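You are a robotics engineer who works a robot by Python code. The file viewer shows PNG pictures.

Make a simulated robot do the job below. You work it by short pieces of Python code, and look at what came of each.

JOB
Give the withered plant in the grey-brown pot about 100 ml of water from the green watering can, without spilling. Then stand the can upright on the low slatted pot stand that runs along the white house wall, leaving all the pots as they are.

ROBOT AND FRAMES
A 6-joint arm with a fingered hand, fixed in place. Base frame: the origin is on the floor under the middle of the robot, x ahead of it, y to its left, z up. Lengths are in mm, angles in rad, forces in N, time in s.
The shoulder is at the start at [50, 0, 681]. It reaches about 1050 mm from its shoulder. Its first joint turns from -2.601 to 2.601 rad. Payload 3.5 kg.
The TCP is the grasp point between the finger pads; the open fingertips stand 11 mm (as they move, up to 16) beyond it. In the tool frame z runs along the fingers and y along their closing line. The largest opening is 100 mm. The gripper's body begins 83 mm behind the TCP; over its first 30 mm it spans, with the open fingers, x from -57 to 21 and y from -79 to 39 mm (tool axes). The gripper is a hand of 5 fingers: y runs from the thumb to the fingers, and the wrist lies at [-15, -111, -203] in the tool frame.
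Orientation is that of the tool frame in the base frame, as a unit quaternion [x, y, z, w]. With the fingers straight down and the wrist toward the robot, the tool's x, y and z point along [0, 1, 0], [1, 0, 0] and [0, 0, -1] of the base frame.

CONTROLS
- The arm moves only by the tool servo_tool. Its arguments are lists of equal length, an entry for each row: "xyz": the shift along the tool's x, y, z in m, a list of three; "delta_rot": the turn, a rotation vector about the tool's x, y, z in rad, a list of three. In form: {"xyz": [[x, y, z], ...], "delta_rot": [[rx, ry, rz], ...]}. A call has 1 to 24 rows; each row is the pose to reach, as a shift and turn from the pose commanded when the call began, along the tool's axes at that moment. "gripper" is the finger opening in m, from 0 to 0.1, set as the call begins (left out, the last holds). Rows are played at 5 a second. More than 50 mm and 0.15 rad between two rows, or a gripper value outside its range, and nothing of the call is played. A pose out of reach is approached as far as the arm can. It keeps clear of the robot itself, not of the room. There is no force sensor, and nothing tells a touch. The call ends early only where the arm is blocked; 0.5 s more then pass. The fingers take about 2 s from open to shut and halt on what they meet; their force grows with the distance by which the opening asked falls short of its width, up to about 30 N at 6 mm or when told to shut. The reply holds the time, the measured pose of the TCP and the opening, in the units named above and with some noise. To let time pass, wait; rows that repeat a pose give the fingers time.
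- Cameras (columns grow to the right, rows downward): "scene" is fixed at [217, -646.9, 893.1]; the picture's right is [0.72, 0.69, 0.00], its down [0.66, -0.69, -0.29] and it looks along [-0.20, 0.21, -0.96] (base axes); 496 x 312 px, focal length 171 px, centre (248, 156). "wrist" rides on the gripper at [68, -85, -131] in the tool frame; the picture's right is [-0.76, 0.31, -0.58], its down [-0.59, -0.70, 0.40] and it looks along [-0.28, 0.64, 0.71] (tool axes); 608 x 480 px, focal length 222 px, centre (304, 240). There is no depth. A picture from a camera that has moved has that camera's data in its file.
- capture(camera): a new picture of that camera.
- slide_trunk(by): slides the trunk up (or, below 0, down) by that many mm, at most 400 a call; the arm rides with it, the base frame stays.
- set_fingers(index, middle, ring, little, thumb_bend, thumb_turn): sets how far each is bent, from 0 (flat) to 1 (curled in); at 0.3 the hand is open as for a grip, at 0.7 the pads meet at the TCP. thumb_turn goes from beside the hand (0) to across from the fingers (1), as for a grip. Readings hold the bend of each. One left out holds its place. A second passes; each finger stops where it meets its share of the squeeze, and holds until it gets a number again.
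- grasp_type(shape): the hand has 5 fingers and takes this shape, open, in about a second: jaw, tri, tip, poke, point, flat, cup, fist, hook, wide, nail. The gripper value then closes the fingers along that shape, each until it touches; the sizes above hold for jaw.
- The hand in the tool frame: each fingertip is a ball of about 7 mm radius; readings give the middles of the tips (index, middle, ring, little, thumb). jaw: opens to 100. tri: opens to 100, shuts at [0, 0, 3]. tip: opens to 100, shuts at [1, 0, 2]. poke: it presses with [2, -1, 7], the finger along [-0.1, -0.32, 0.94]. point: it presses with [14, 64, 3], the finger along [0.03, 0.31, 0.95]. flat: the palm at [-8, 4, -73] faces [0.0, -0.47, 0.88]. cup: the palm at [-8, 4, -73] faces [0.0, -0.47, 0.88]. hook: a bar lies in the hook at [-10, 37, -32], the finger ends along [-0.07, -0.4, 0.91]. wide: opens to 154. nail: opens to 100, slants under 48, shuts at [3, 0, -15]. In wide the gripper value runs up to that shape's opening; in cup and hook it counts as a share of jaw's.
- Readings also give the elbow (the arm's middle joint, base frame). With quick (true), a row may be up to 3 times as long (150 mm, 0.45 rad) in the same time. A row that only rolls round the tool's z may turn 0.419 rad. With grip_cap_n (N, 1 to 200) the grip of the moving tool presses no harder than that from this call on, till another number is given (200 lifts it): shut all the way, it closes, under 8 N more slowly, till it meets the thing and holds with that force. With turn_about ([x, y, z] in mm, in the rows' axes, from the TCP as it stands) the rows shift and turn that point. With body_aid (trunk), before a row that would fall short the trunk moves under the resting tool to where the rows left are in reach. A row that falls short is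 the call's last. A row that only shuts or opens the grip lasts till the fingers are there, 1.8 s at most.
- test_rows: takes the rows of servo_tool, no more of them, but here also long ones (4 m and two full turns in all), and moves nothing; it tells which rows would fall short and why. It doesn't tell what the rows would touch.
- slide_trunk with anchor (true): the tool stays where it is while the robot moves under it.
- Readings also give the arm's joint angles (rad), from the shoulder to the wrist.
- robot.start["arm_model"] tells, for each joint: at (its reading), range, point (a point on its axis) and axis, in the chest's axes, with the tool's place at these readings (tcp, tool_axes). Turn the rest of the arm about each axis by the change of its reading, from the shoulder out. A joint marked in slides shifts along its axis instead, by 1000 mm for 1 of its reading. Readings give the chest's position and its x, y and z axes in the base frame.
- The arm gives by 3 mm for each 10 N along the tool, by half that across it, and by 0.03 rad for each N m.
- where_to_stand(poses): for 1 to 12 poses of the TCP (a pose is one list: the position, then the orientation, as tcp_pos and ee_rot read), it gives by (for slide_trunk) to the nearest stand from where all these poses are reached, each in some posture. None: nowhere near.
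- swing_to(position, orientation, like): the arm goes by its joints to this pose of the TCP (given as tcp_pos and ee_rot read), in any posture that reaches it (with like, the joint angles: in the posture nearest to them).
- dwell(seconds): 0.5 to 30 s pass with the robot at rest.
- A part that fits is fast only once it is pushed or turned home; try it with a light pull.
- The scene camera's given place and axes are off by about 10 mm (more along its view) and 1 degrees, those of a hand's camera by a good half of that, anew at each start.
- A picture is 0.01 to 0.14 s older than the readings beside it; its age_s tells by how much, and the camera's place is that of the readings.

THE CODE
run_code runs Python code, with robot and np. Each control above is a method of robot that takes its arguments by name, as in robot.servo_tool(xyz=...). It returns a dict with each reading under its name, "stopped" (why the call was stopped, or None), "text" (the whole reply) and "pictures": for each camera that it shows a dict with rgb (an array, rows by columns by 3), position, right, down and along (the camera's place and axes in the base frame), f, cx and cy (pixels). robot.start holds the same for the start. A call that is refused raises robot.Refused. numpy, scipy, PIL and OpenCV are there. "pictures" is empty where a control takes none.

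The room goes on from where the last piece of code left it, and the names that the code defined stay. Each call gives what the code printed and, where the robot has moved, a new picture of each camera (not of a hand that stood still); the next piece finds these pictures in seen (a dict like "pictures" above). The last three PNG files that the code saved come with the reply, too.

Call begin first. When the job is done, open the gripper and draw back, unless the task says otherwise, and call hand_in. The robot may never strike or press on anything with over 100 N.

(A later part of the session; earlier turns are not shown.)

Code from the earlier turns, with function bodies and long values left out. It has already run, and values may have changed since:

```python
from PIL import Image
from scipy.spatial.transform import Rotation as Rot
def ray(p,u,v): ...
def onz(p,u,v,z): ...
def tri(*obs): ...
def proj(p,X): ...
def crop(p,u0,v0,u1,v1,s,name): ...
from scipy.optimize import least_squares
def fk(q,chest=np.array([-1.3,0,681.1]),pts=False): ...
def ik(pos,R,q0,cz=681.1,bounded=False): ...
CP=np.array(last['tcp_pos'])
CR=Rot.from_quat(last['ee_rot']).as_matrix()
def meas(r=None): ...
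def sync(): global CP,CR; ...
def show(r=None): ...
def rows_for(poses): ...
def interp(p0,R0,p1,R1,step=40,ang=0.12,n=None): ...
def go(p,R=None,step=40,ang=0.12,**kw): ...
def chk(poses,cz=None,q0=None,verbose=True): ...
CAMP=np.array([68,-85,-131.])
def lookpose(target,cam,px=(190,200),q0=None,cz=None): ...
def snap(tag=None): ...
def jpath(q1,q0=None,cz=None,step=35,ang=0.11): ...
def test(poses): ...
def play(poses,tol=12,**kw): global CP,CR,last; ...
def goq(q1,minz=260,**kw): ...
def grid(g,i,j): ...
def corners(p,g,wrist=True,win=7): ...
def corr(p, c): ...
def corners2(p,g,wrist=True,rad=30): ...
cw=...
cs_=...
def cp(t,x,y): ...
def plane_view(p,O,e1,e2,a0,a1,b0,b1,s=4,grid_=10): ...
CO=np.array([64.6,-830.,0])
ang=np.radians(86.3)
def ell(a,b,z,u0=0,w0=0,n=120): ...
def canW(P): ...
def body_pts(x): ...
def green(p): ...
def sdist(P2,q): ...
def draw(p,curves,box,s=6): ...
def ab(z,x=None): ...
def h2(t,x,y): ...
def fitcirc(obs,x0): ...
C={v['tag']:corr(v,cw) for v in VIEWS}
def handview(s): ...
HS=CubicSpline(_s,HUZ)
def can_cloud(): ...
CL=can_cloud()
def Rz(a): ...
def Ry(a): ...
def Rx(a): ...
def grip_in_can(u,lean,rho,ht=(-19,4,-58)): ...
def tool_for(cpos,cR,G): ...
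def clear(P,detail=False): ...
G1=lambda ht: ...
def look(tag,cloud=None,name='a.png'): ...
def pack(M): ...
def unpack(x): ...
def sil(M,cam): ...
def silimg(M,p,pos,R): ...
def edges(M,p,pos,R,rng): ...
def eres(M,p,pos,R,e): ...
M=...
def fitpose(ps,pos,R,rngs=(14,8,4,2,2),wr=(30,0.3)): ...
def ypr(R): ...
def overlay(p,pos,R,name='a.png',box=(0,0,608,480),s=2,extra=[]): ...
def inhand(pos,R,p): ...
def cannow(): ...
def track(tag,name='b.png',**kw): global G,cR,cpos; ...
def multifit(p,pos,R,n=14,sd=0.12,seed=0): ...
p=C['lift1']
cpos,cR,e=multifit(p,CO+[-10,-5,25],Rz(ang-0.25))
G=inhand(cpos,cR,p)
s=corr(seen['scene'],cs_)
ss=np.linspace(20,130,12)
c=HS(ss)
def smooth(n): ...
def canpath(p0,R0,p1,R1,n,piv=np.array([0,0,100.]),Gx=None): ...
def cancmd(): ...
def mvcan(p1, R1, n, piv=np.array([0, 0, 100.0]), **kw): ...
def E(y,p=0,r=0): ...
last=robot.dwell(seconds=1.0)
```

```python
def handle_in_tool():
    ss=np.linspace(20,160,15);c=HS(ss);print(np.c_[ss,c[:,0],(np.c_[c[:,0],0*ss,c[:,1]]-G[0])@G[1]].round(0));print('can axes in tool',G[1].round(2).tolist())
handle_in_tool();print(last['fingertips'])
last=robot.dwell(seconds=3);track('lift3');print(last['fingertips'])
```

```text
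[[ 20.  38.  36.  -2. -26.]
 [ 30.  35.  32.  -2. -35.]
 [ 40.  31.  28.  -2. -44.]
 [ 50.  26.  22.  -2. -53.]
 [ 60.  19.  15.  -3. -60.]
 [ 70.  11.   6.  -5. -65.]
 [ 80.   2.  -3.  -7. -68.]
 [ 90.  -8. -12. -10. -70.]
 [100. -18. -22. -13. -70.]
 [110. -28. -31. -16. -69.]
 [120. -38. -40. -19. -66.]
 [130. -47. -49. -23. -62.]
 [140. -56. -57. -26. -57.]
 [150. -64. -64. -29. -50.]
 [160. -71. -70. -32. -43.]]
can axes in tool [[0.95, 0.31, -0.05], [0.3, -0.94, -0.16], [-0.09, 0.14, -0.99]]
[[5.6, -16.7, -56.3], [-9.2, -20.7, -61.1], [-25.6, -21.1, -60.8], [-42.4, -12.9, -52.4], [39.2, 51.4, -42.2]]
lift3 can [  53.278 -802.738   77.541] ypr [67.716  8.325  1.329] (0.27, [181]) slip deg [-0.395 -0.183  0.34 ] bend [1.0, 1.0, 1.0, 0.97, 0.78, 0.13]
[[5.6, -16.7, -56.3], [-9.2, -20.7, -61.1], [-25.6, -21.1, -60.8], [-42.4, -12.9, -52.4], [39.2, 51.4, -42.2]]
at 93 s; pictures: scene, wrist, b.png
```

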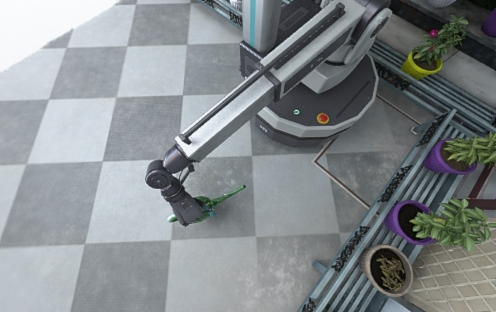

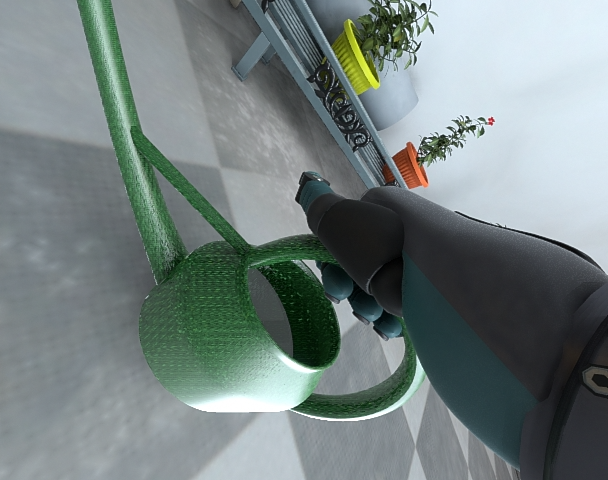

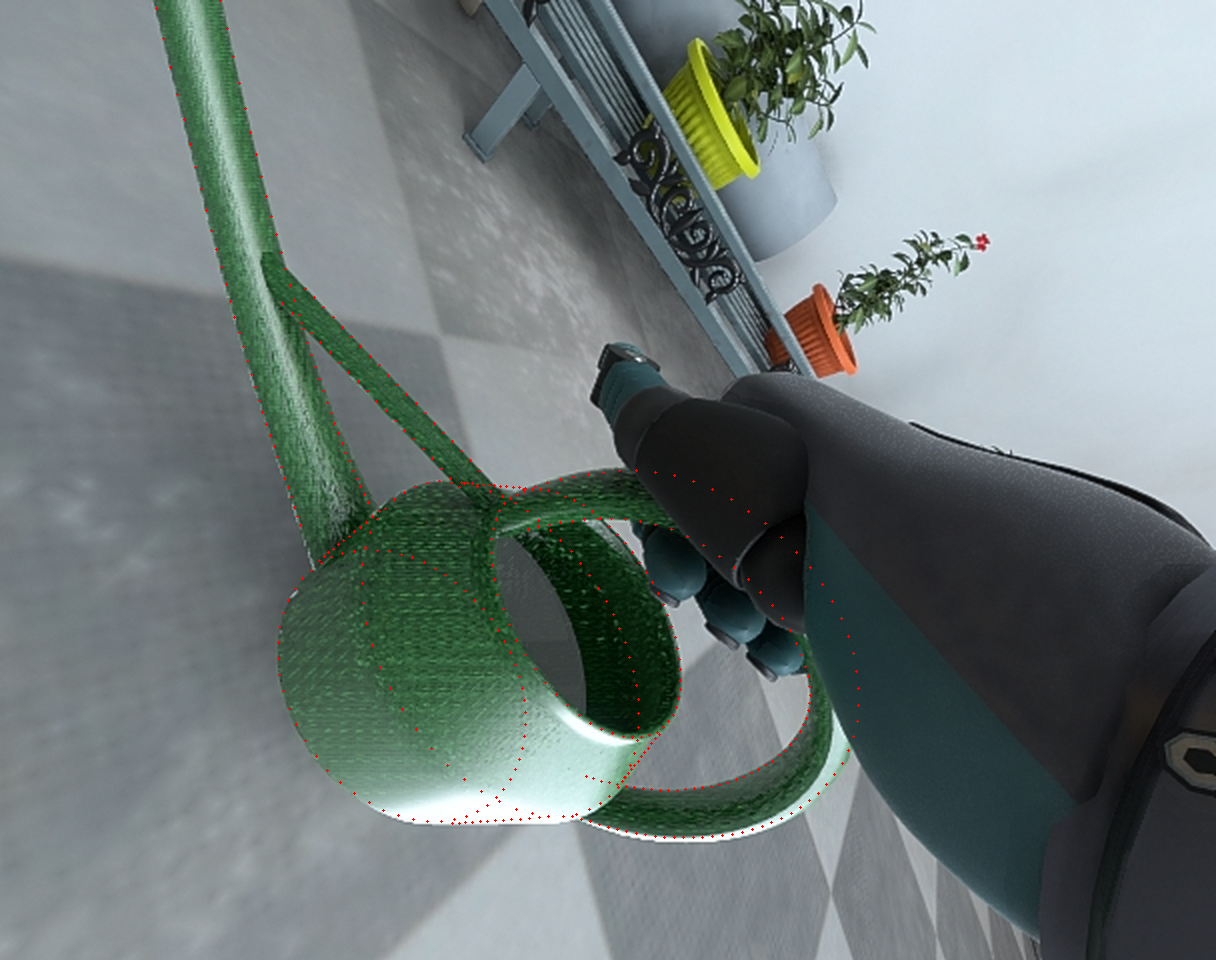

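```python
HP=np.array([-15,0,195.])
def tiltto(pitch,roll=None,yaw=None,n=10,piv=HP,shift=(0,0,0)):
    p0,R0=cannow();y,p_,r=ypr(R0);R1=E(y if yaw is None else yaw,pitch,r if roll is None else roll)
    return mvcan(p0+R0@piv-R1@piv+shift,R1,n,piv)
tiltto(14,shift=(0,15,0));last=robot.dwell(seconds=2);track('t1',None)
tiltto(4);last=robot.dwell(seconds=2);track('t2');handle_in_tool()
```

```text
t 95.5 stop None tcp [76.4, -782.7, 202.9] [0.721, 0.674, -0.109, 0.12] open 0.0 q [1.688, 1.41, 0.0, 0.258, 0.737, -1.227, -1.922] chest z 516.2
t1 can [  47.993 -801.501   80.723] ypr [67.55  12.433  1.297] (0.36, [185]) slip deg [-0.208 -1.922 -0.284] bend [1.0, 1.0, 1.0, 0.97, 0.71, 0.13]
t 99.8 stop None tcp [82.0, -771.2, 204.4] [0.73, 0.676, -0.042, 0.091] open 0.0 q [1.695, 1.414, 0.0, 0.274, 0.752, -1.34, -1.833] chest z 516.2
t2 can [  54.705 -786.394   78.026] ypr [69.003  8.714  1.79 ] (0.31, [185]) slip deg [0.511 4.748 1.321] bend [1.0, 1.0, 1.0, 0.97, 0.78, 0.13]
[[ 20.  38.  35.  -3. -23.]
 [ 30.  35.  32.  -2. -32.]
 [ 40.  31.  28.  -2. -41.]
 [ 50.  26.  23.  -2. -50.]
 [ 60.  19.  16.  -3. -57.]
 [ 70.  11.   8.  -4. -63.]
 [ 80.   2.  -1.  -6. -67.]
 [ 90.  -8. -11.  -9. -69.]
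 [100. -18. -21. -11. -70.]
 [110. -28. -30. -14. -69.]
 [120. -38. -39. -17. -66.]
 [130. -47. -48. -20. -62.]
 [140. -56. -56. -24. -57.]
 [150. -64. -64. -27. -51.]
 [160. -71. -70. -30. -44.]]
can axes in tool [[0.96, 0.28, -0.0], [0.27, -0.95, -0.16], [-0.05, 0.15, -0.99]]
at 102 s; pictures: scene, wrist, b.png
```

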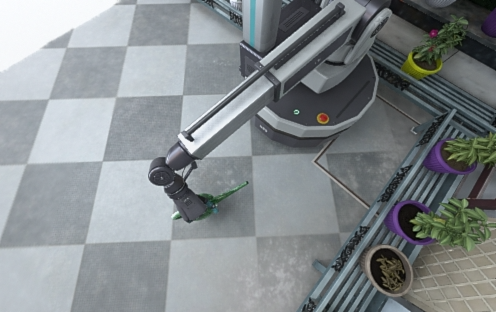

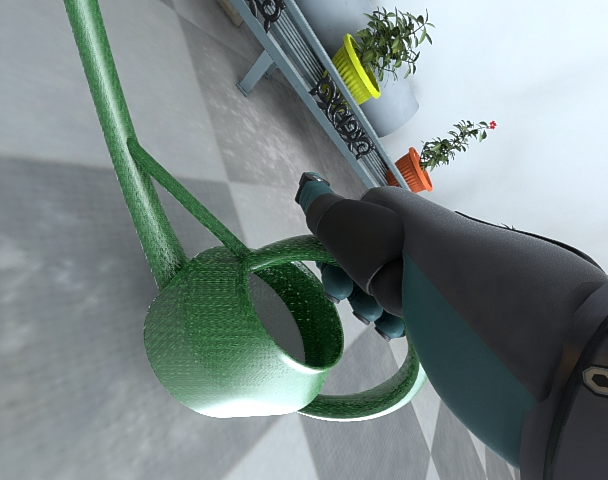

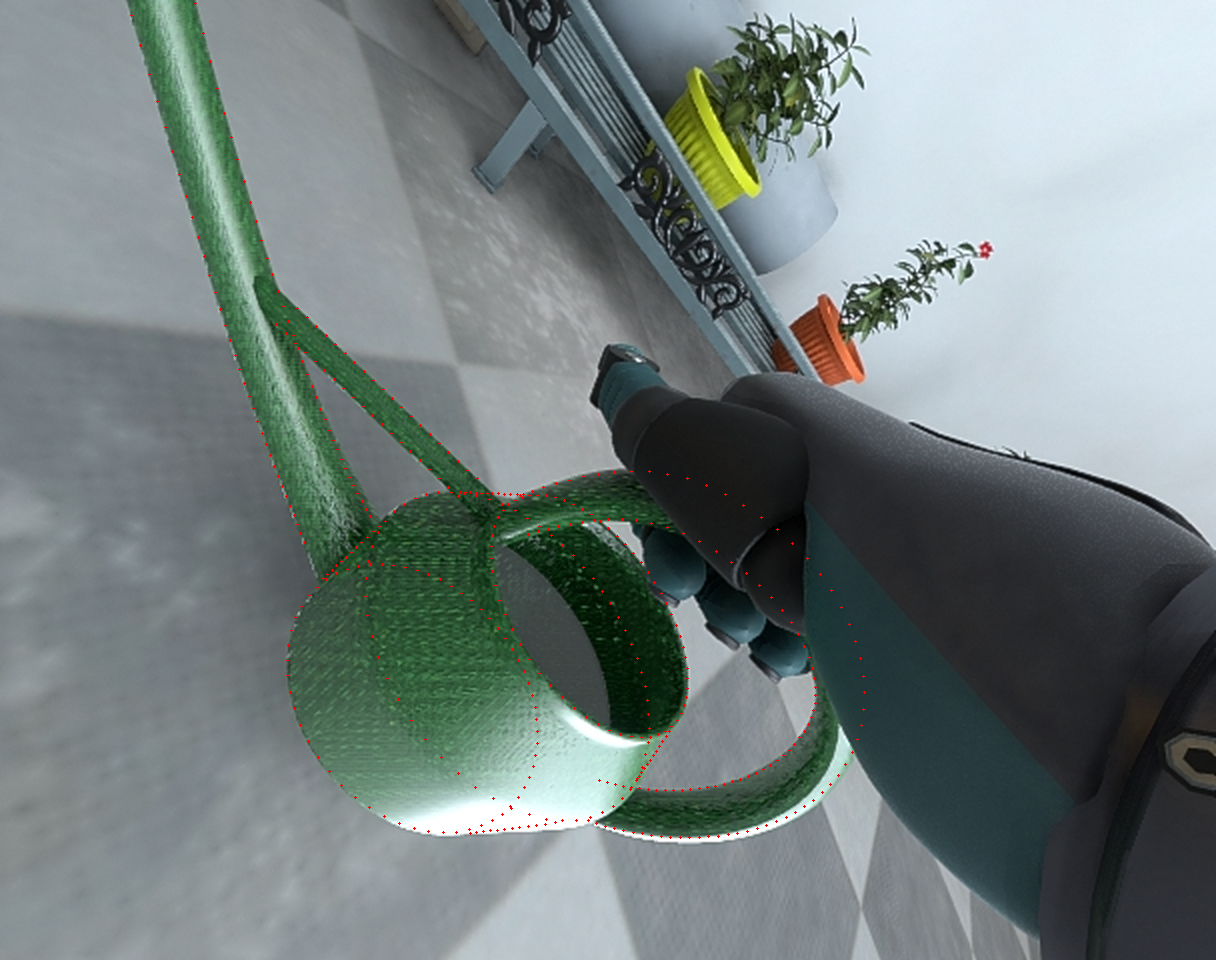

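```python
p0,R0=cannow();y,p_,r=ypr(R0)
mvcan([270,-610,45],E(55,p_,r),30);last=robot.dwell(seconds=2);track('carry1');
print('lowest',(CL@cR.T+cpos)[:,2].min())
```

```text
t 108.7 stop None tcp [296.8, -600.5, 170.7] [0.806, 0.584, -0.054, 0.085] open 0.0 q [1.326, 1.304, 0.0, 0.098, 0.684, -0.862, -1.412] chest z 516.2
carry1 can [ 268.648 -624.592   45.744] ypr [60.136 13.492  1.455] (0.37, [178]) slip deg [-1.316  4.869  4.586] bend [1.0, 1.0, 1.0, 0.99, 0.78, 0.13]
lowest 28.48491467389791
at 111 s; pictures: scene, wrist, b.png
```

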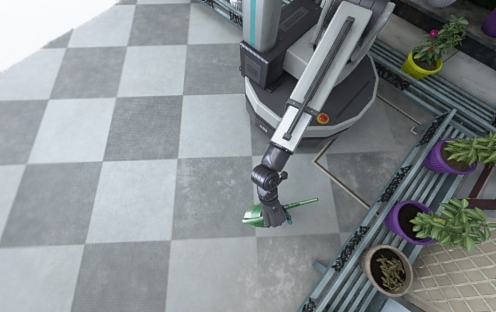

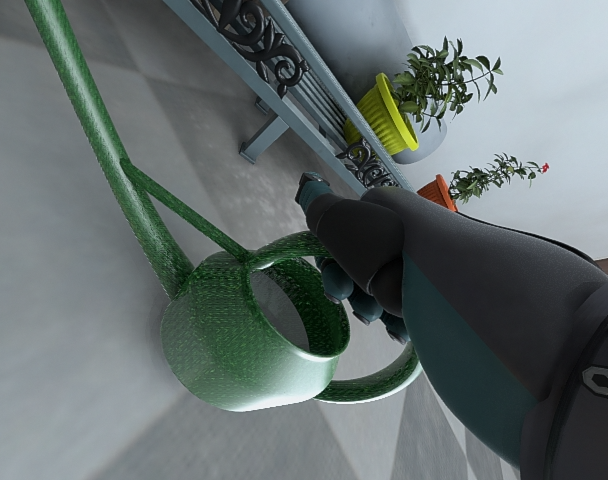

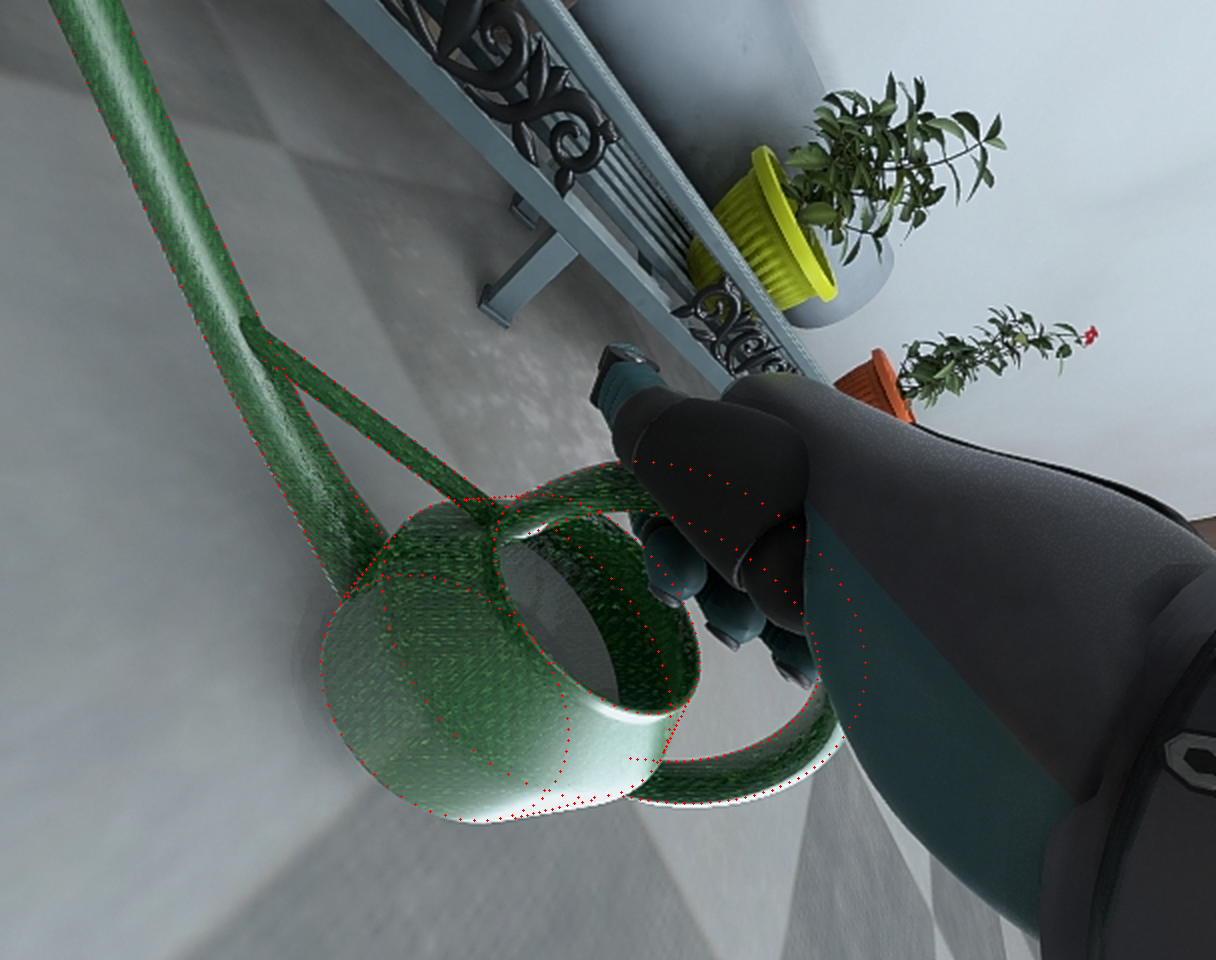

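```python
p0,R0=cannow();y,p_,r=ypr(R0)
mvcan(p0+[0,0,-27],R0,8)
tiltto(0,roll=0,n=12,piv=np.array([72,0,0.]),shift=(0,0,-2));last=robot.dwell(seconds=1.5);track('down1');handle_in_tool()
```

```text
t 112.6 stop None tcp [299.4, -602.9, 143.7] [0.805, 0.584, -0.053, 0.085] open 0.0 q [1.325, 1.26, 0.0, 0.108, 0.709, -0.829, -1.447] chest z 516.2
t 115.3 stop None tcp [278.9, -629.8, 133.6] [0.812, 0.579, 0.059, 0.046] open 0.0 q [1.422, 1.255, 0.0, 0.166, 0.841, -1.042, -1.442] chest z 516.2
down1 can [ 264.311 -631.53     2.962] ypr [59.731  1.498  0.553] (0.32, [172]) slip deg [ 0.373  1.436 -0.184] bend [1.0, 1.0, 1.0, 1.0, 0.78, 0.13]
[[ 20.  38.  35.  -1. -17.]
 [ 30.  35.  33.  -0. -27.]
 [ 40.  31.  29.   0. -36.]
 [ 50.  26.  25.   1. -45.]
 [ 60.  19.  19.   1. -53.]
 [ 70.  11.  11.   0. -59.]
 [ 80.   2.   2.  -1. -64.]
 [ 90.  -8.  -7.  -2. -67.]
 [100. -18. -17.  -4. -69.]
 [110. -28. -27.  -6. -69.]
 [120. -38. -36.  -8. -67.]
 [130. -47. -46. -11. -65.]
 [140. -56. -55. -13. -60.]
 [150. -64. -63. -16. -55.]
 [160. -71. -70. -18. -49.]]
can axes in tool [[0.98, 0.19, 0.09], [0.2, -0.97, -0.14], [0.06, 0.16, -0.99]]
at 117 s; pictures: scene, wrist, b.png
```

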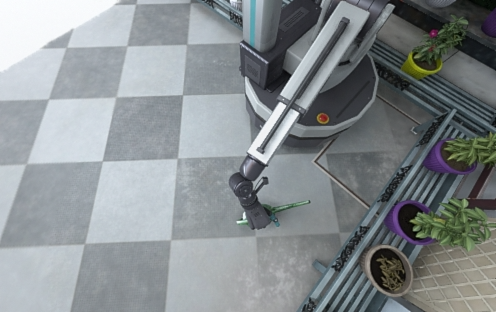

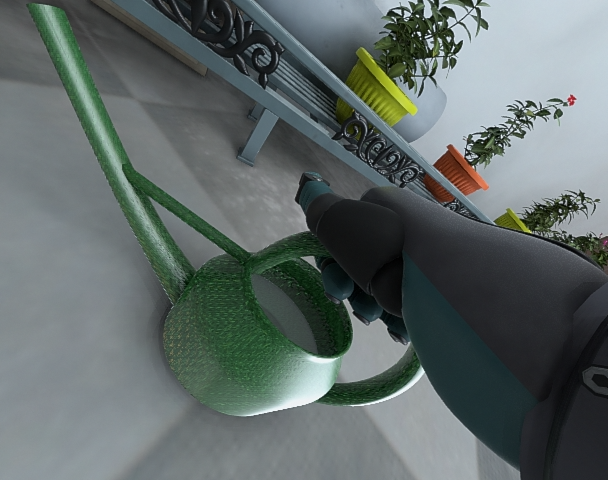

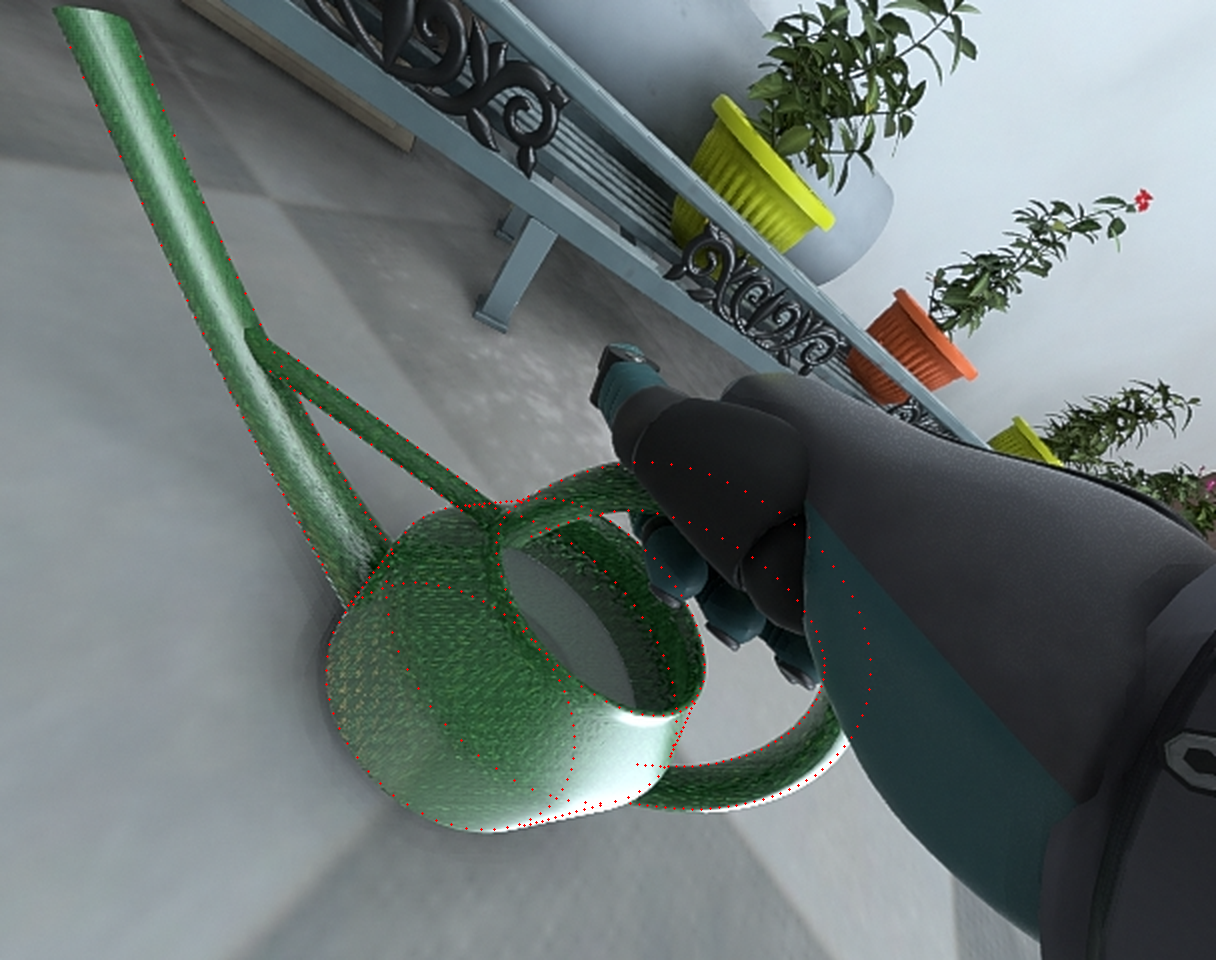

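```python
go(CP+[0,0,-3.],step=2);last=robot.dwell(seconds=0.5);track('down2',None)
play([(CP,CR)]*6,gripper=0.05);print(last['bend'],last['fingertips']);track('rel1',None);handle_in_tool()
```

```text
t 117.7 stop None tcp [279.2, -629.0, 129.2] [0.812, 0.579, 0.058, 0.047] open 0.0 q [1.422, 1.251, 0.0, 0.164, 0.843, -1.038, -1.449] chest z 516.2
down2 can [ 265.596 -631.117    1.862] ypr [59.009  0.863  0.116] (0.26, [164]) slip deg [-0.308 -0.705 -0.96 ] bend [1.0, 1.0, 1.0, 1.0, 0.78, 0.13]
[0.76, 0.73, 0.75, 0.79, 0.73, 0.13] [[7.1, 11.9, -18.9], [-9.8, 13.4, -13.0], [-27.5, 8.0, -18.3], [-43.9, 3.6, -30.9], [49.9, 47.4, -40.1]]
rel1 can [ 263.597 -630.294    1.936] ypr [58.506 -0.102 -0.129] (0.38, [166]) slip deg [-0.204 -0.841 -0.256] bend [0.76, 0.73, 0.75, 0.79, 0.73, 0.13]
[[ 20.  38.  31.  -2. -22.]
 [ 30.  35.  29.  -2. -32.]
 [ 40.  31.  25.  -1. -42.]
 [ 50.  26.  21.  -1. -51.]
 [ 60.  19.  15.  -1. -58.]
 [ 70.  11.   7.  -2. -64.]
 [ 80.   2.  -2.  -4. -69.]
 [ 90.  -8. -12.  -5. -72.]
 [100. -18. -21.  -7. -73.]
 [110. -28. -31. -10. -73.]
 [120. -38. -41. -12. -71.]
 [130. -47. -50. -14. -68.]
 [140. -56. -59. -17. -64.]
 [150. -64. -67. -20. -58.]
 [160. -71. -74. -22. -52.]]
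can axes in tool [[0.98, 0.21, 0.07], [0.22, -0.97, -0.13], [0.04, 0.14, -0.99]]
at 120 s; pictures: scene, wrist
```

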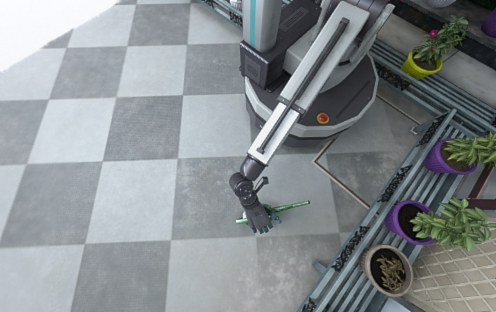

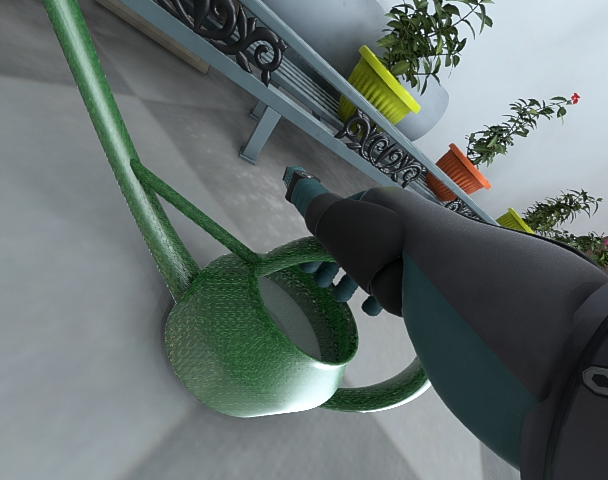

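```python
FL=(cpos.copy(),cR.copy())
go(CP+[0,0,24.],step=8)
play([(CP,CR)]*6,gripper=0.1);print(last['fingertips'])
go(CP+CR[:,1]*6+[0,0,130.],step=25)
p=corr(snap('floor2'),cw);C['floor2']=p
cpos,cR,e=fitpose(p,*FL);print(cpos,ypr(cR),e);overlay(p,cpos,cR);FL=(cpos.copy(),cR.copy())
play([(CP,CR)]*10,gripper=0.0);print('hook shut',last['bend'],last['fingertips'])
last=robot.dwell(seconds=3);print('hook shut',last['bend'],last['fingertips'])
for tt in (0.15,0.35,0.55,0.75,1.0):
    o=[]
    for tb in (0.2,0.5,0.75,1.0):
        last=robot.set_fingers(thumb_turn=tt,thumb_bend=tb);o.append((last['bend'][4:],last['fingertips'][4]))
    print(tt,o)
print(last['fingertips'])
```

```text
t 121.8 stop None tcp [281.0, -627.2, 150.2] [0.811, 0.58, 0.059, 0.046] open 19.6 q [1.419, 1.279, 0.0, 0.159, 0.831, -1.058, -1.421] chest z 516.5
[[7.9, 40.6, -8.9], [-10.3, 44.7, -2.6], [-28.4, 39.3, -9.1], [-48.2, 27.9, -22.8], [49.9, 47.4, -40.1]]
t 125.6 stop None tcp [285.7, -629.0, 282.9] [0.81, 0.581, 0.06, 0.047] open 40.0 q [1.41, 1.489, 0.0, 0.136, 0.759, -1.199, -1.248] chest z 516.5
[ 265.437 -634.085    1.705] [58.278  1.126 -0.271] (0.43, [203])
hook shut [1.0, 1.0, 1.0, 0.98, 0.77, 0.13] [[7.1, -16.7, -56.2], [-9.3, -17.6, -53.7], [-25.9, -17.9, -53.9], [-41.9, -13.8, -54.0], [38.5, 51.6, -41.8]]
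hook shut [1.0, 1.0, 1.0, 1.0, 0.77, 0.13] [[6.1, -17.8, -56.8], [-9.4, -21.1, -61.9], [-25.7, -24.2, -69.5], [-40.9, -17.6, -61.3], [38.5, 51.6, -41.8]]
0.15 [([0.3, 0.13], [100.8, -33.7, -56.9]), ([0.43, 0.14], [95.3, -18.3, -52.7]), ([0.42, 0.14], [73.8, 16.9, -42.6]), ([1.0, 0.14], [38.3, 36.1, -48.3])]
0.35 [([0.19, 0.36], [86.3, -48.9, -34.8]), ([0.35, 0.37], [82.6, -32.9, -30.5]), ([0.4, 0.39], [69.6, 3.4, -23.5]), ([1.0, 0.49], [38.1, 33.2, -39.0])]
0.55 [([0.32, 0.55], [64.8, -49.4, -14.7]), ([0.37, 0.57], [59.9, -36.7, -11.6]), ([0.44, 0.6], [50.3, 0.8, -12.3]), ([1.0, 0.65], [28.6, 30.9, -35.6])]
0.75 [([0.32, 0.74], [37.9, -53.6, -0.3]), ([0.38, 0.76], [33.5, -39.5, -0.1]), ([0.46, 0.77], [30.4, -3.1, -5.8]), ([0.99, 0.77], [23.0, 26.7, -30.8])]
1.0 [([0.22, 0.94], [1.2, -56.5, 3.1]), ([0.36, 0.97], [-0.6, -39.7, 4.2]), ([0.43, 0.98], [0.1, -11.9, 1.6]), ([0.85, 0.94], [8.7, 12.0, -18.5])]
[[6.7, -16.0, -53.3], [-9.8, -21.3, -65.1], [-25.7, -24.2, -69.5], [-41.5, -19.6, -62.6], [8.7, 12.0, -18.5]]
at 156 s; pictures: scene, wrist, a.png
```

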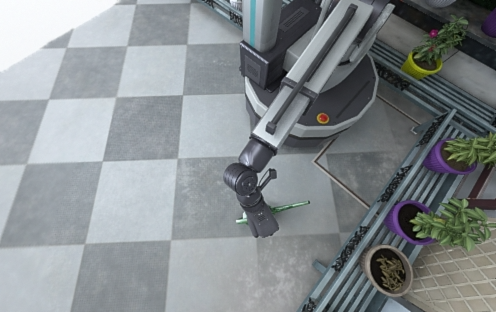

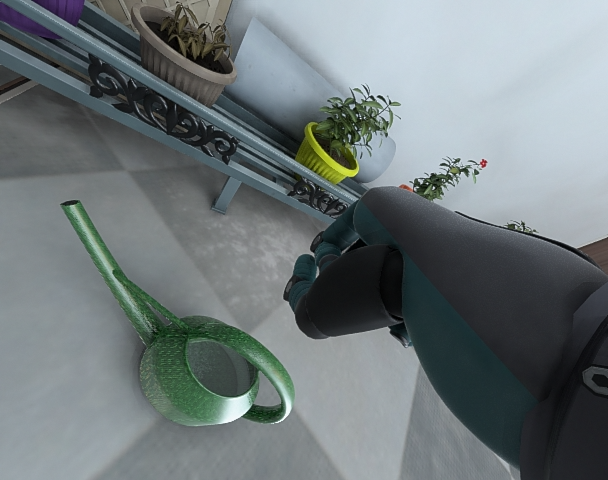

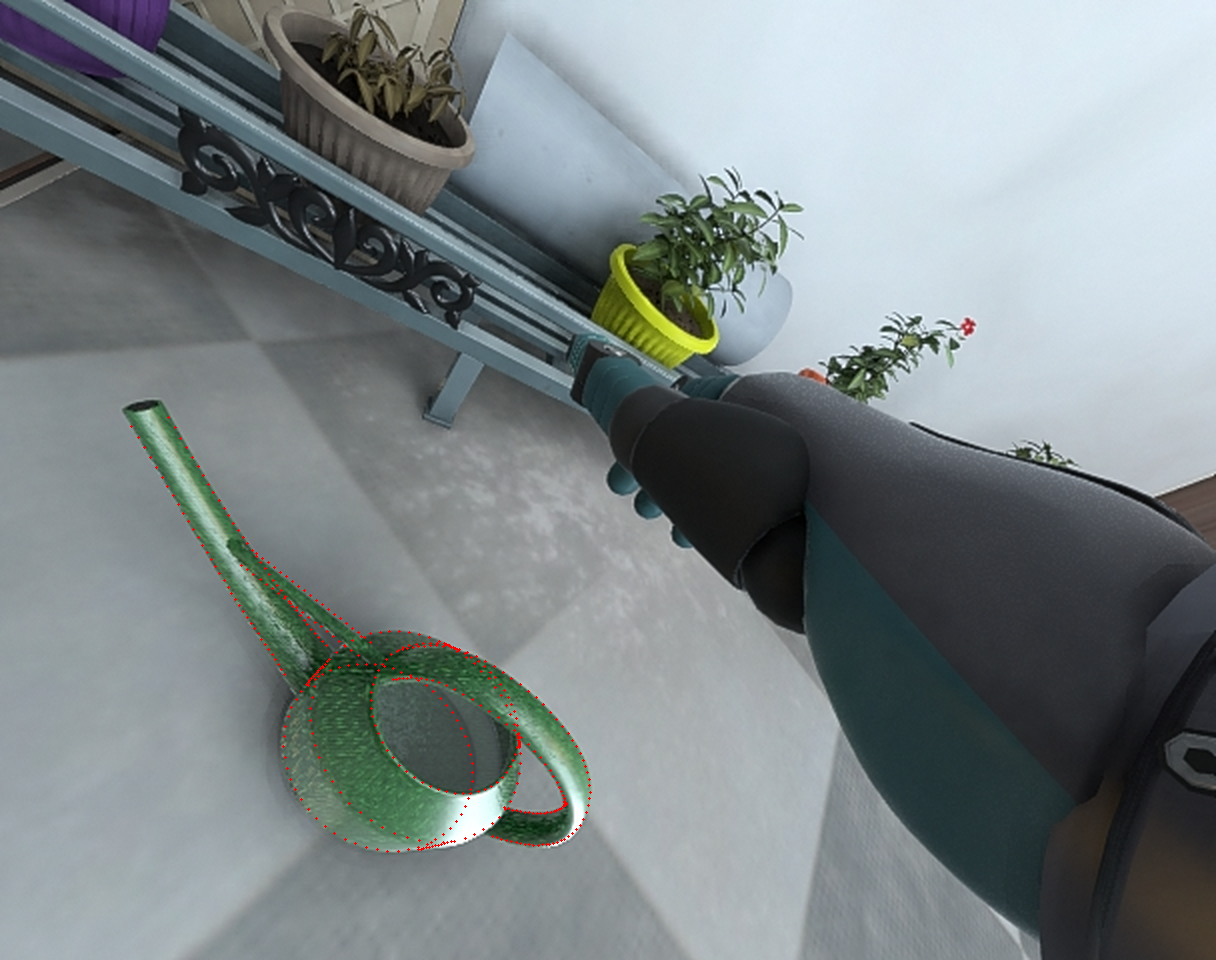

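```python
last=robot.grasp_type(shape='hook');play([(CP,CR)]*4,gripper=0.1);print(last['fingertips'])
def grip2(ht,u=-40,lean=-20,rho=-10,yo=11):
    ss=np.linspace(0,170,1000);c=HS(ss);k=np.argmin(abs(c[:,0]-u));c=c[k]
    R=Ry(np.radians(lean))@Rz(np.radians(yo))@Rx(np.radians(-rho))@np.diag([1,-1,-1.])
    return np.array([c[0],0,c[1]])-R@np.array(ht,float),R
Gs=G;G=grip2((-17,-4,-69));handle_in_tool();G2=G;G=Gs
print('cam in can',G2[0]+G2[1]@CAMP,'wrist',G2[0]+G2[1]@[-15,-111,-203])
TIP=np.array([206,0,175.])
FR=E(ypr(FL[1])[0]);FP=np.array([*(FL[0]+FL[1]@[0,0,150]-FR@[0,0,150])[:2],0]);print(FP,ypr(FR))
def rep(name,cp_,cR_,cz):
    p,R=tool_for(cp_,cR_,G2);q,e=ik(p,R,[1.3,1.3,0,0.1,0.5,-1.2,-1.2],cz);print(name,cz,q,'wrist',p+R@[-15,-111,-203],'cam',p+R@CAMP)
rep('grasp',FP,FR,516)
for yaw in (55,30,10,-20):
    R=E(yaw,27);cp_=np.array([670,-470,320])-R@TIP;print('clear',clear(CL@R.T+cp_,True));rep('pour%d'%yaw,cp_,R,680)
for cz in (600,700,800):
    rep('place',[694,-86,145],E(55),cz);rep('above',[694,-86,300],E(55),cz)
```

```text
[[7.9, 41.0, -8.9], [-9.8, 44.0, -2.8], [-28.4, 39.1, -7.6], [-47.7, 28.0, -22.6], [49.2, 48.3, -39.4]]
[[ 20.  38.  40.  19.  -4.]
 [ 30.  35.  41.  17. -14.]
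 [ 40.  31.  40.  15. -24.]
 [ 50.  26.  38.  13. -34.]
 [ 60.  19.  35.  11. -43.]
 [ 70.  11.  29.   8. -51.]
 [ 80.   2.  22.   6. -57.]
 [ 90.  -8.  13.   3. -62.]
 [100. -18.   4.   1. -66.]
 [110. -28.  -5.  -2. -68.]
 [120. -38. -15.  -4. -69.]
 [130. -47. -25.  -5. -68.]
 [140. -56. -34.  -7. -66.]
 [150. -64. -44.  -8. -63.]
 [160. -71. -53.  -9. -58.]]
can axes in tool [[0.92, 0.24, 0.31], [0.19, -0.97, 0.17], [0.34, -0.1, -0.94]]
cam in can [  0.372  83.954 287.639] wrist [-104.334   80.979  329.79 ]
[ 266.383 -631.204    0.   ] [58.278  0.     0.   ]
grasp 516 [ 1.435  1.304  0.     0.229  0.648 -1.371 -1.144] wrist [ 142.643 -677.373  329.79 ] cam [ 195.166 -586.744  287.639]
clear {'front': 33, 'back': 174, 'pot0': 138, 'pot1': 463, 'pot2': 28, 'pot3': 45, 'plant0': 128, 'plant1': 458, 'plant2': 41, 'ladder': 454, 'trellis': 185}
pour55 680 [ 0.938  1.461  0.     0.26   0.146 -1.018 -0.596] wrist [ 485.374 -592.491  598.808] cam [ 525.472 -530.038  513.715]
clear {'front': 55, 'back': 176, 'pot0': 137, 'pot1': 462, 'pot2': 28, 'pot3': 149, 'plant0': 126, 'plant1': 456, 'plant2': 138, 'ladder': 452, 'trellis': 186}
pour30 680 [ 0.898  1.446  0.     0.168 -0.103 -0.993 -0.035] wrist [ 450.905 -502.989  598.808] cam [ 513.639 -463.333  513.715]
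clear {'front': 61, 'back': 176, 'pot0': 136, 'pot1': 461, 'pot2': 28, 'pot3': 208, 'plant0': 125, 'plant1': 455, 'plant2': 202, 'ladder': 451, 'trellis': 187}
pour10 680 [ 0.814  1.434  0.     0.112 -0.303 -1.071  0.459] wrist [ 452.835 -426.064  598.808] cam [ 525.349 -410.256  513.715]
clear {'front': 59, 'back': 176, 'pot0': 108, 'pot1': 385, 'pot2': 26, 'pot3': 222, 'plant0': 112, 'plant1': 386, 'plant2': 209, 'ladder': 450, 'trellis': 187}
pour-20 680 [ 0.619  1.427  0.     0.083 -0.461 -1.343  1.167] wrist [ 503.898 -323.368  598.808] cam [ 574.601 -345.935  513.715]
place 600 [ 0.238  1.341  0.     0.067  0.292 -0.758  0.112] wrist [ 567.823 -125.018  474.79 ] cam [625.442 -37.541 432.639]
above 600 [ 0.238  1.628  0.     0.053  0.233 -1.036  0.207] wrist [ 567.823 -125.018  629.79 ] cam [625.442 -37.541 587.639]
place 700 [ 0.237  1.172  0.     0.098  0.359 -0.598  0.027] wrist [ 567.823 -125.018  474.79 ] cam [625.442 -37.541 432.639]
above 700 [ 0.238  1.441  0.     0.057  0.266 -0.854  0.15 ] wrist [ 567.823 -125.018  629.79 ] cam [625.442 -37.541 587.639]
place 800 [ 0.237  1.024  0.     0.144  0.46  -0.462 -0.09 ] wrist [ 567.823 -125.018  474.79 ] cam [625.442 -37.541 432.639]
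above 800 [ 0.238  1.263  0.     0.079  0.319 -0.683  0.077] wrist [ 567.823 -125.018  629.79 ] cam [625.442 -37.541 587.639]
at 158 s; pictures: scene, wrist
```

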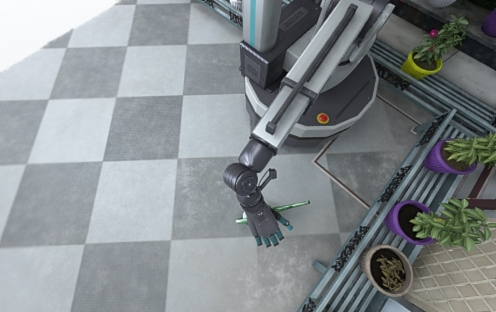

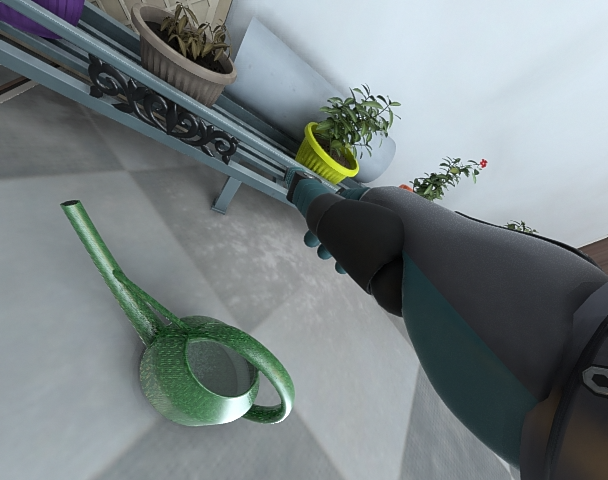

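```python
pA,RA=tool_for(FP,FR,grip2((-17,0,-52)))
pre=pA-RA[:,2]*90
ps=interp(CP,CR,pre,RA,step=20,ang=0.08);print(test(ps));play(ps+[ps[-1]]);last=robot.dwell(seconds=1);show()
p=corr(snap('floor3'),cw);C['floor3']=p
cpos,cR,e=fitpose([p,C['floor2']],*FL);print(cpos,ypr(cR),e)
def wl(z,pos,R,inset=2):
    a0,b0,a1,b1,h1,a2,b2,h2=M['b'];P=ell(np.interp(z,[4,h1,h2],[a0,a1,a2])-inset,np.interp(z,[4,h1,h2],[b0,b1,b2])-inset,z,n=90);return P@R.T+pos
u=proj(p,cpos+cR@[0,0,135]).astype(int);box=(u[0]-70,u[1]-70,u[0]+70,u[1]+70)
Image.fromarray(np.hstack([draw(p,[],box),draw(p,[(wl(70,cpos,cR),(255,0,0)),(wl(90,cpos,cR),(255,255,0)),(wl(50,cpos,cR),(0,255,255))],box)])).save('a.png')
p=C['rel1'];u=np.array([300,310]);box=(u[0]-70,u[1]-70,u[0]+70,u[1]+70)
Image.fromarray(np.hstack([draw(p,[],box),draw(p,[(wl(70,cpos,cR),(255,0,0)),(wl(90,cpos,cR),(255,255,0)),(wl(50,cpos,cR),(0,255,255))],box)])).save('b.png')
```

```text
every row is in reach
fingertips at the last pose, as now bent (base frame): [[290.0, -672.0, 240.0], [287.0, -687.0, 228.0], [277.0, -703.0, 228.0], [260.0, -723.0, 236.0], [310.0, -649.0, 281.0]]
t 160.0 stop None tcp [249.7, -664.1, 233.2] [0.801, 0.571, 0.11, -0.142] open 39.9 q [1.449, 1.45, 0.0, 0.244, 0.627, -1.496, -1.065] chest z 516.5
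[ 266.649 -629.407    5.364] [58.51  -0.762 -0.603] (0.72, [220, 203])
at 160 s; pictures: scene, wrist, a.png, b.png
```

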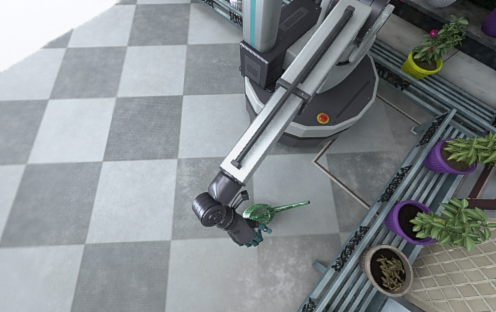

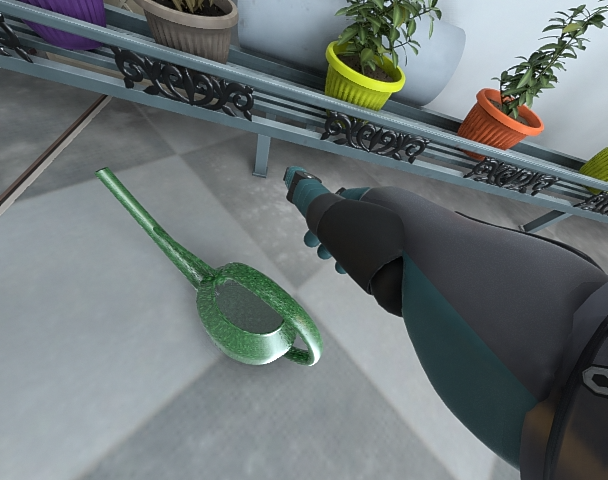

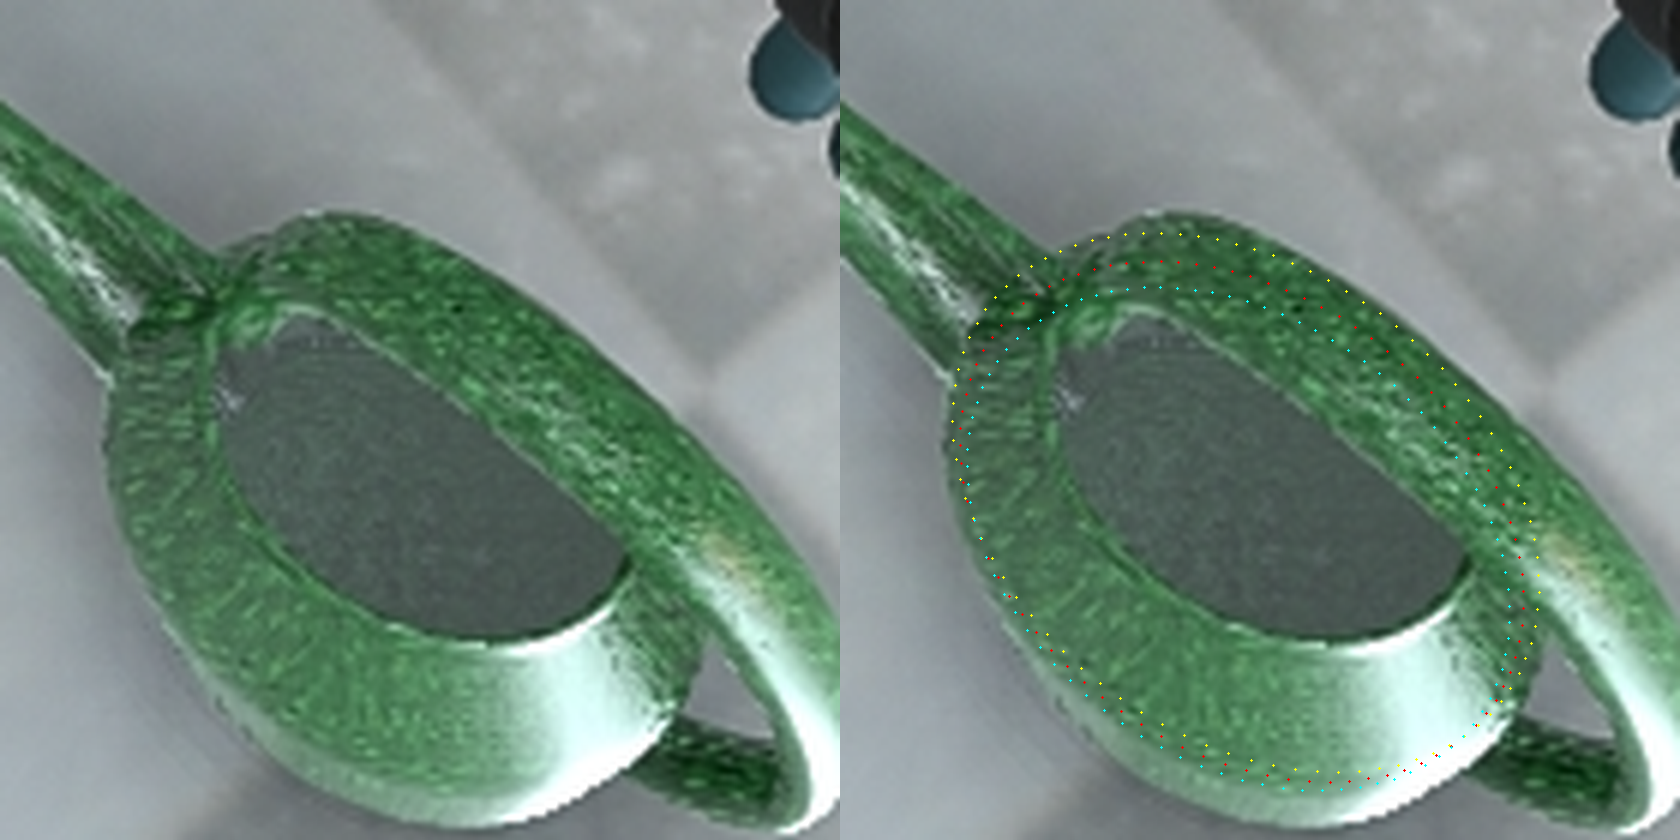

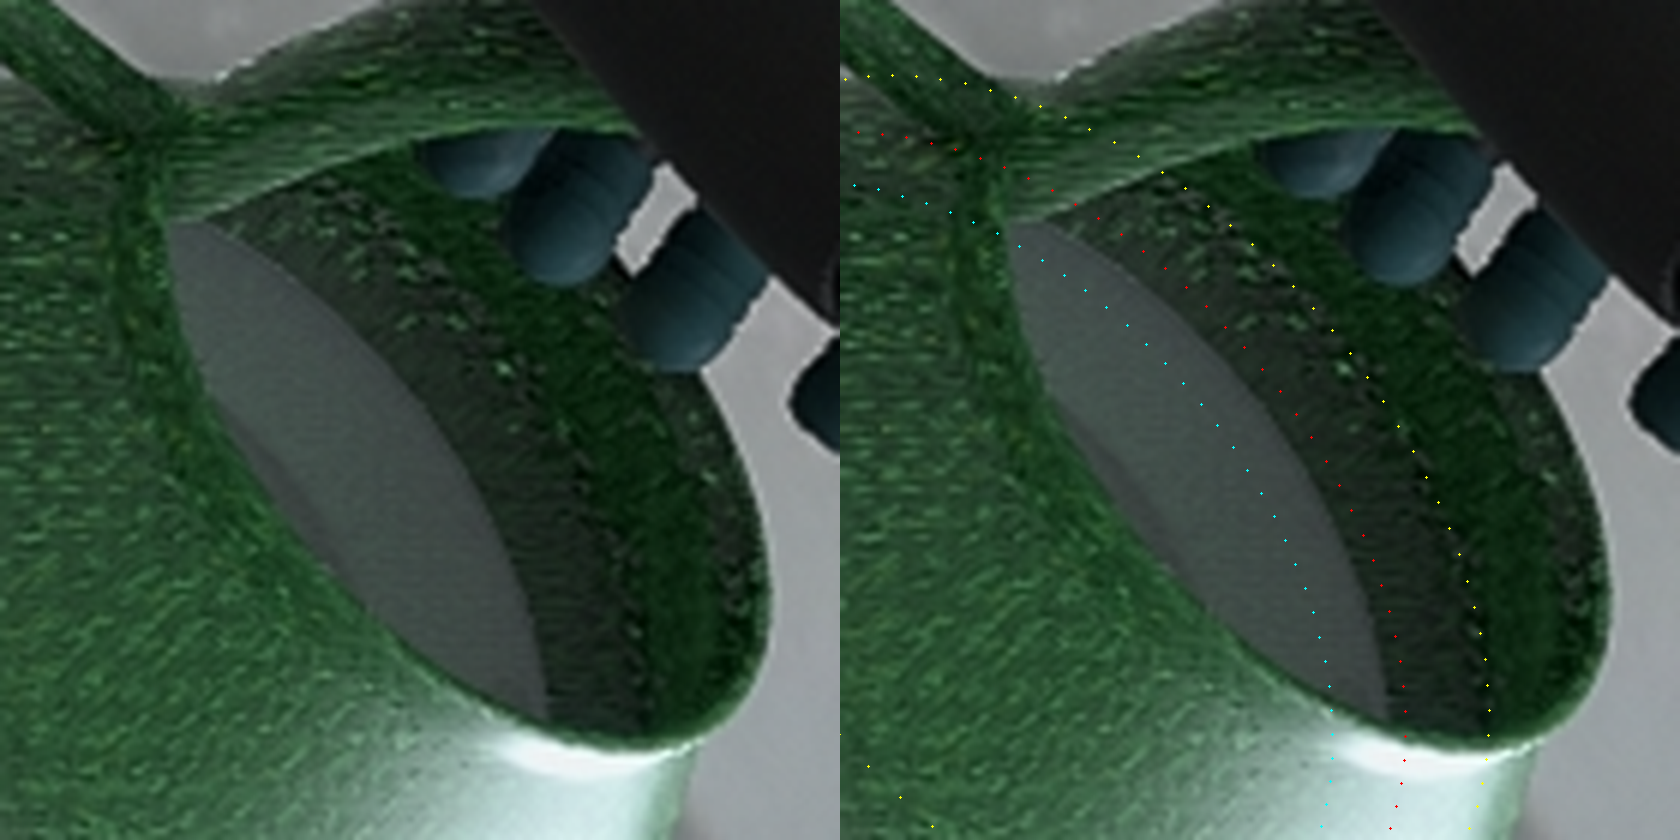

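```python
for t in ('rel1','floor2','floor3'):
    a=fitpose(C[t],*FL);print(t,a[0],ypr(a[1]),a[2],a[0]+a[1]@[-40,0,193])
print(FP+FR@[-40,0,193])
ps=interp(CP,CR,pA,RA,step=15);play(ps+[ps[-1]]);show()
p=corr(snap('g2a'),cw);cpos,cR,e=fitpose(p,FP,FR);print(cpos,ypr(cR),e);G=inhand(cpos,cR,p);handle_in_tool();overlay(p,cpos,cR)
```

```text
rel1 [ 263.681 -630.374    1.911] [58.528 -0.103 -0.161] (0.36, [164]) [ 242.154 -664.501  194.838]
floor2 [ 265.339 -634.515    1.654] [58.249  1.338 -0.32 ] (0.43, [204]) [ 245.75  -664.119  195.533]
floor3 [ 262.815 -633.03     4.131] [58.251  1.956 -0.179] (0.32, [197]) [ 244.735 -661.105  198.383]
[ 245.351 -665.228  193.   ]
t 161.8 stop None tcp [253.3, -632.8, 149.1] [0.801, 0.571, 0.108, -0.141] open 39.9 q [1.44, 1.326, 0.0, 0.23, 0.637, -1.391, -1.133] chest z 516.5
[ 264.893 -633.134    1.978] [58.277  0.691 -0.344] (0.45, [211])
[[ 20.  38.  41.  19.  10.]
 [ 30.  35.  41.  18.   1.]
 [ 40.  31.  41.  16.  -9.]
 [ 50.  26.  40.  14. -19.]
 [ 60.  19.  36.  11. -28.]
 [ 70.  11.  30.   9. -36.]
 [ 80.   2.  23.   6. -42.]
 [ 90.  -8.  15.   3. -48.]
 [100. -18.   6.   1. -52.]
 [110. -28.  -4.  -1. -54.]
 [120. -38. -13.  -3. -55.]
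 [130. -47. -23.  -5. -54.]
 [140. -56. -33.  -7. -52.]
 [150. -64. -42.  -8. -49.]
 [160. -71. -51.  -9. -44.]]
can axes in tool [[0.92, 0.24, 0.31], [0.19, -0.97, 0.18], [0.35, -0.11, -0.93]]
at 162 s; pictures: scene, wrist, a.png
```

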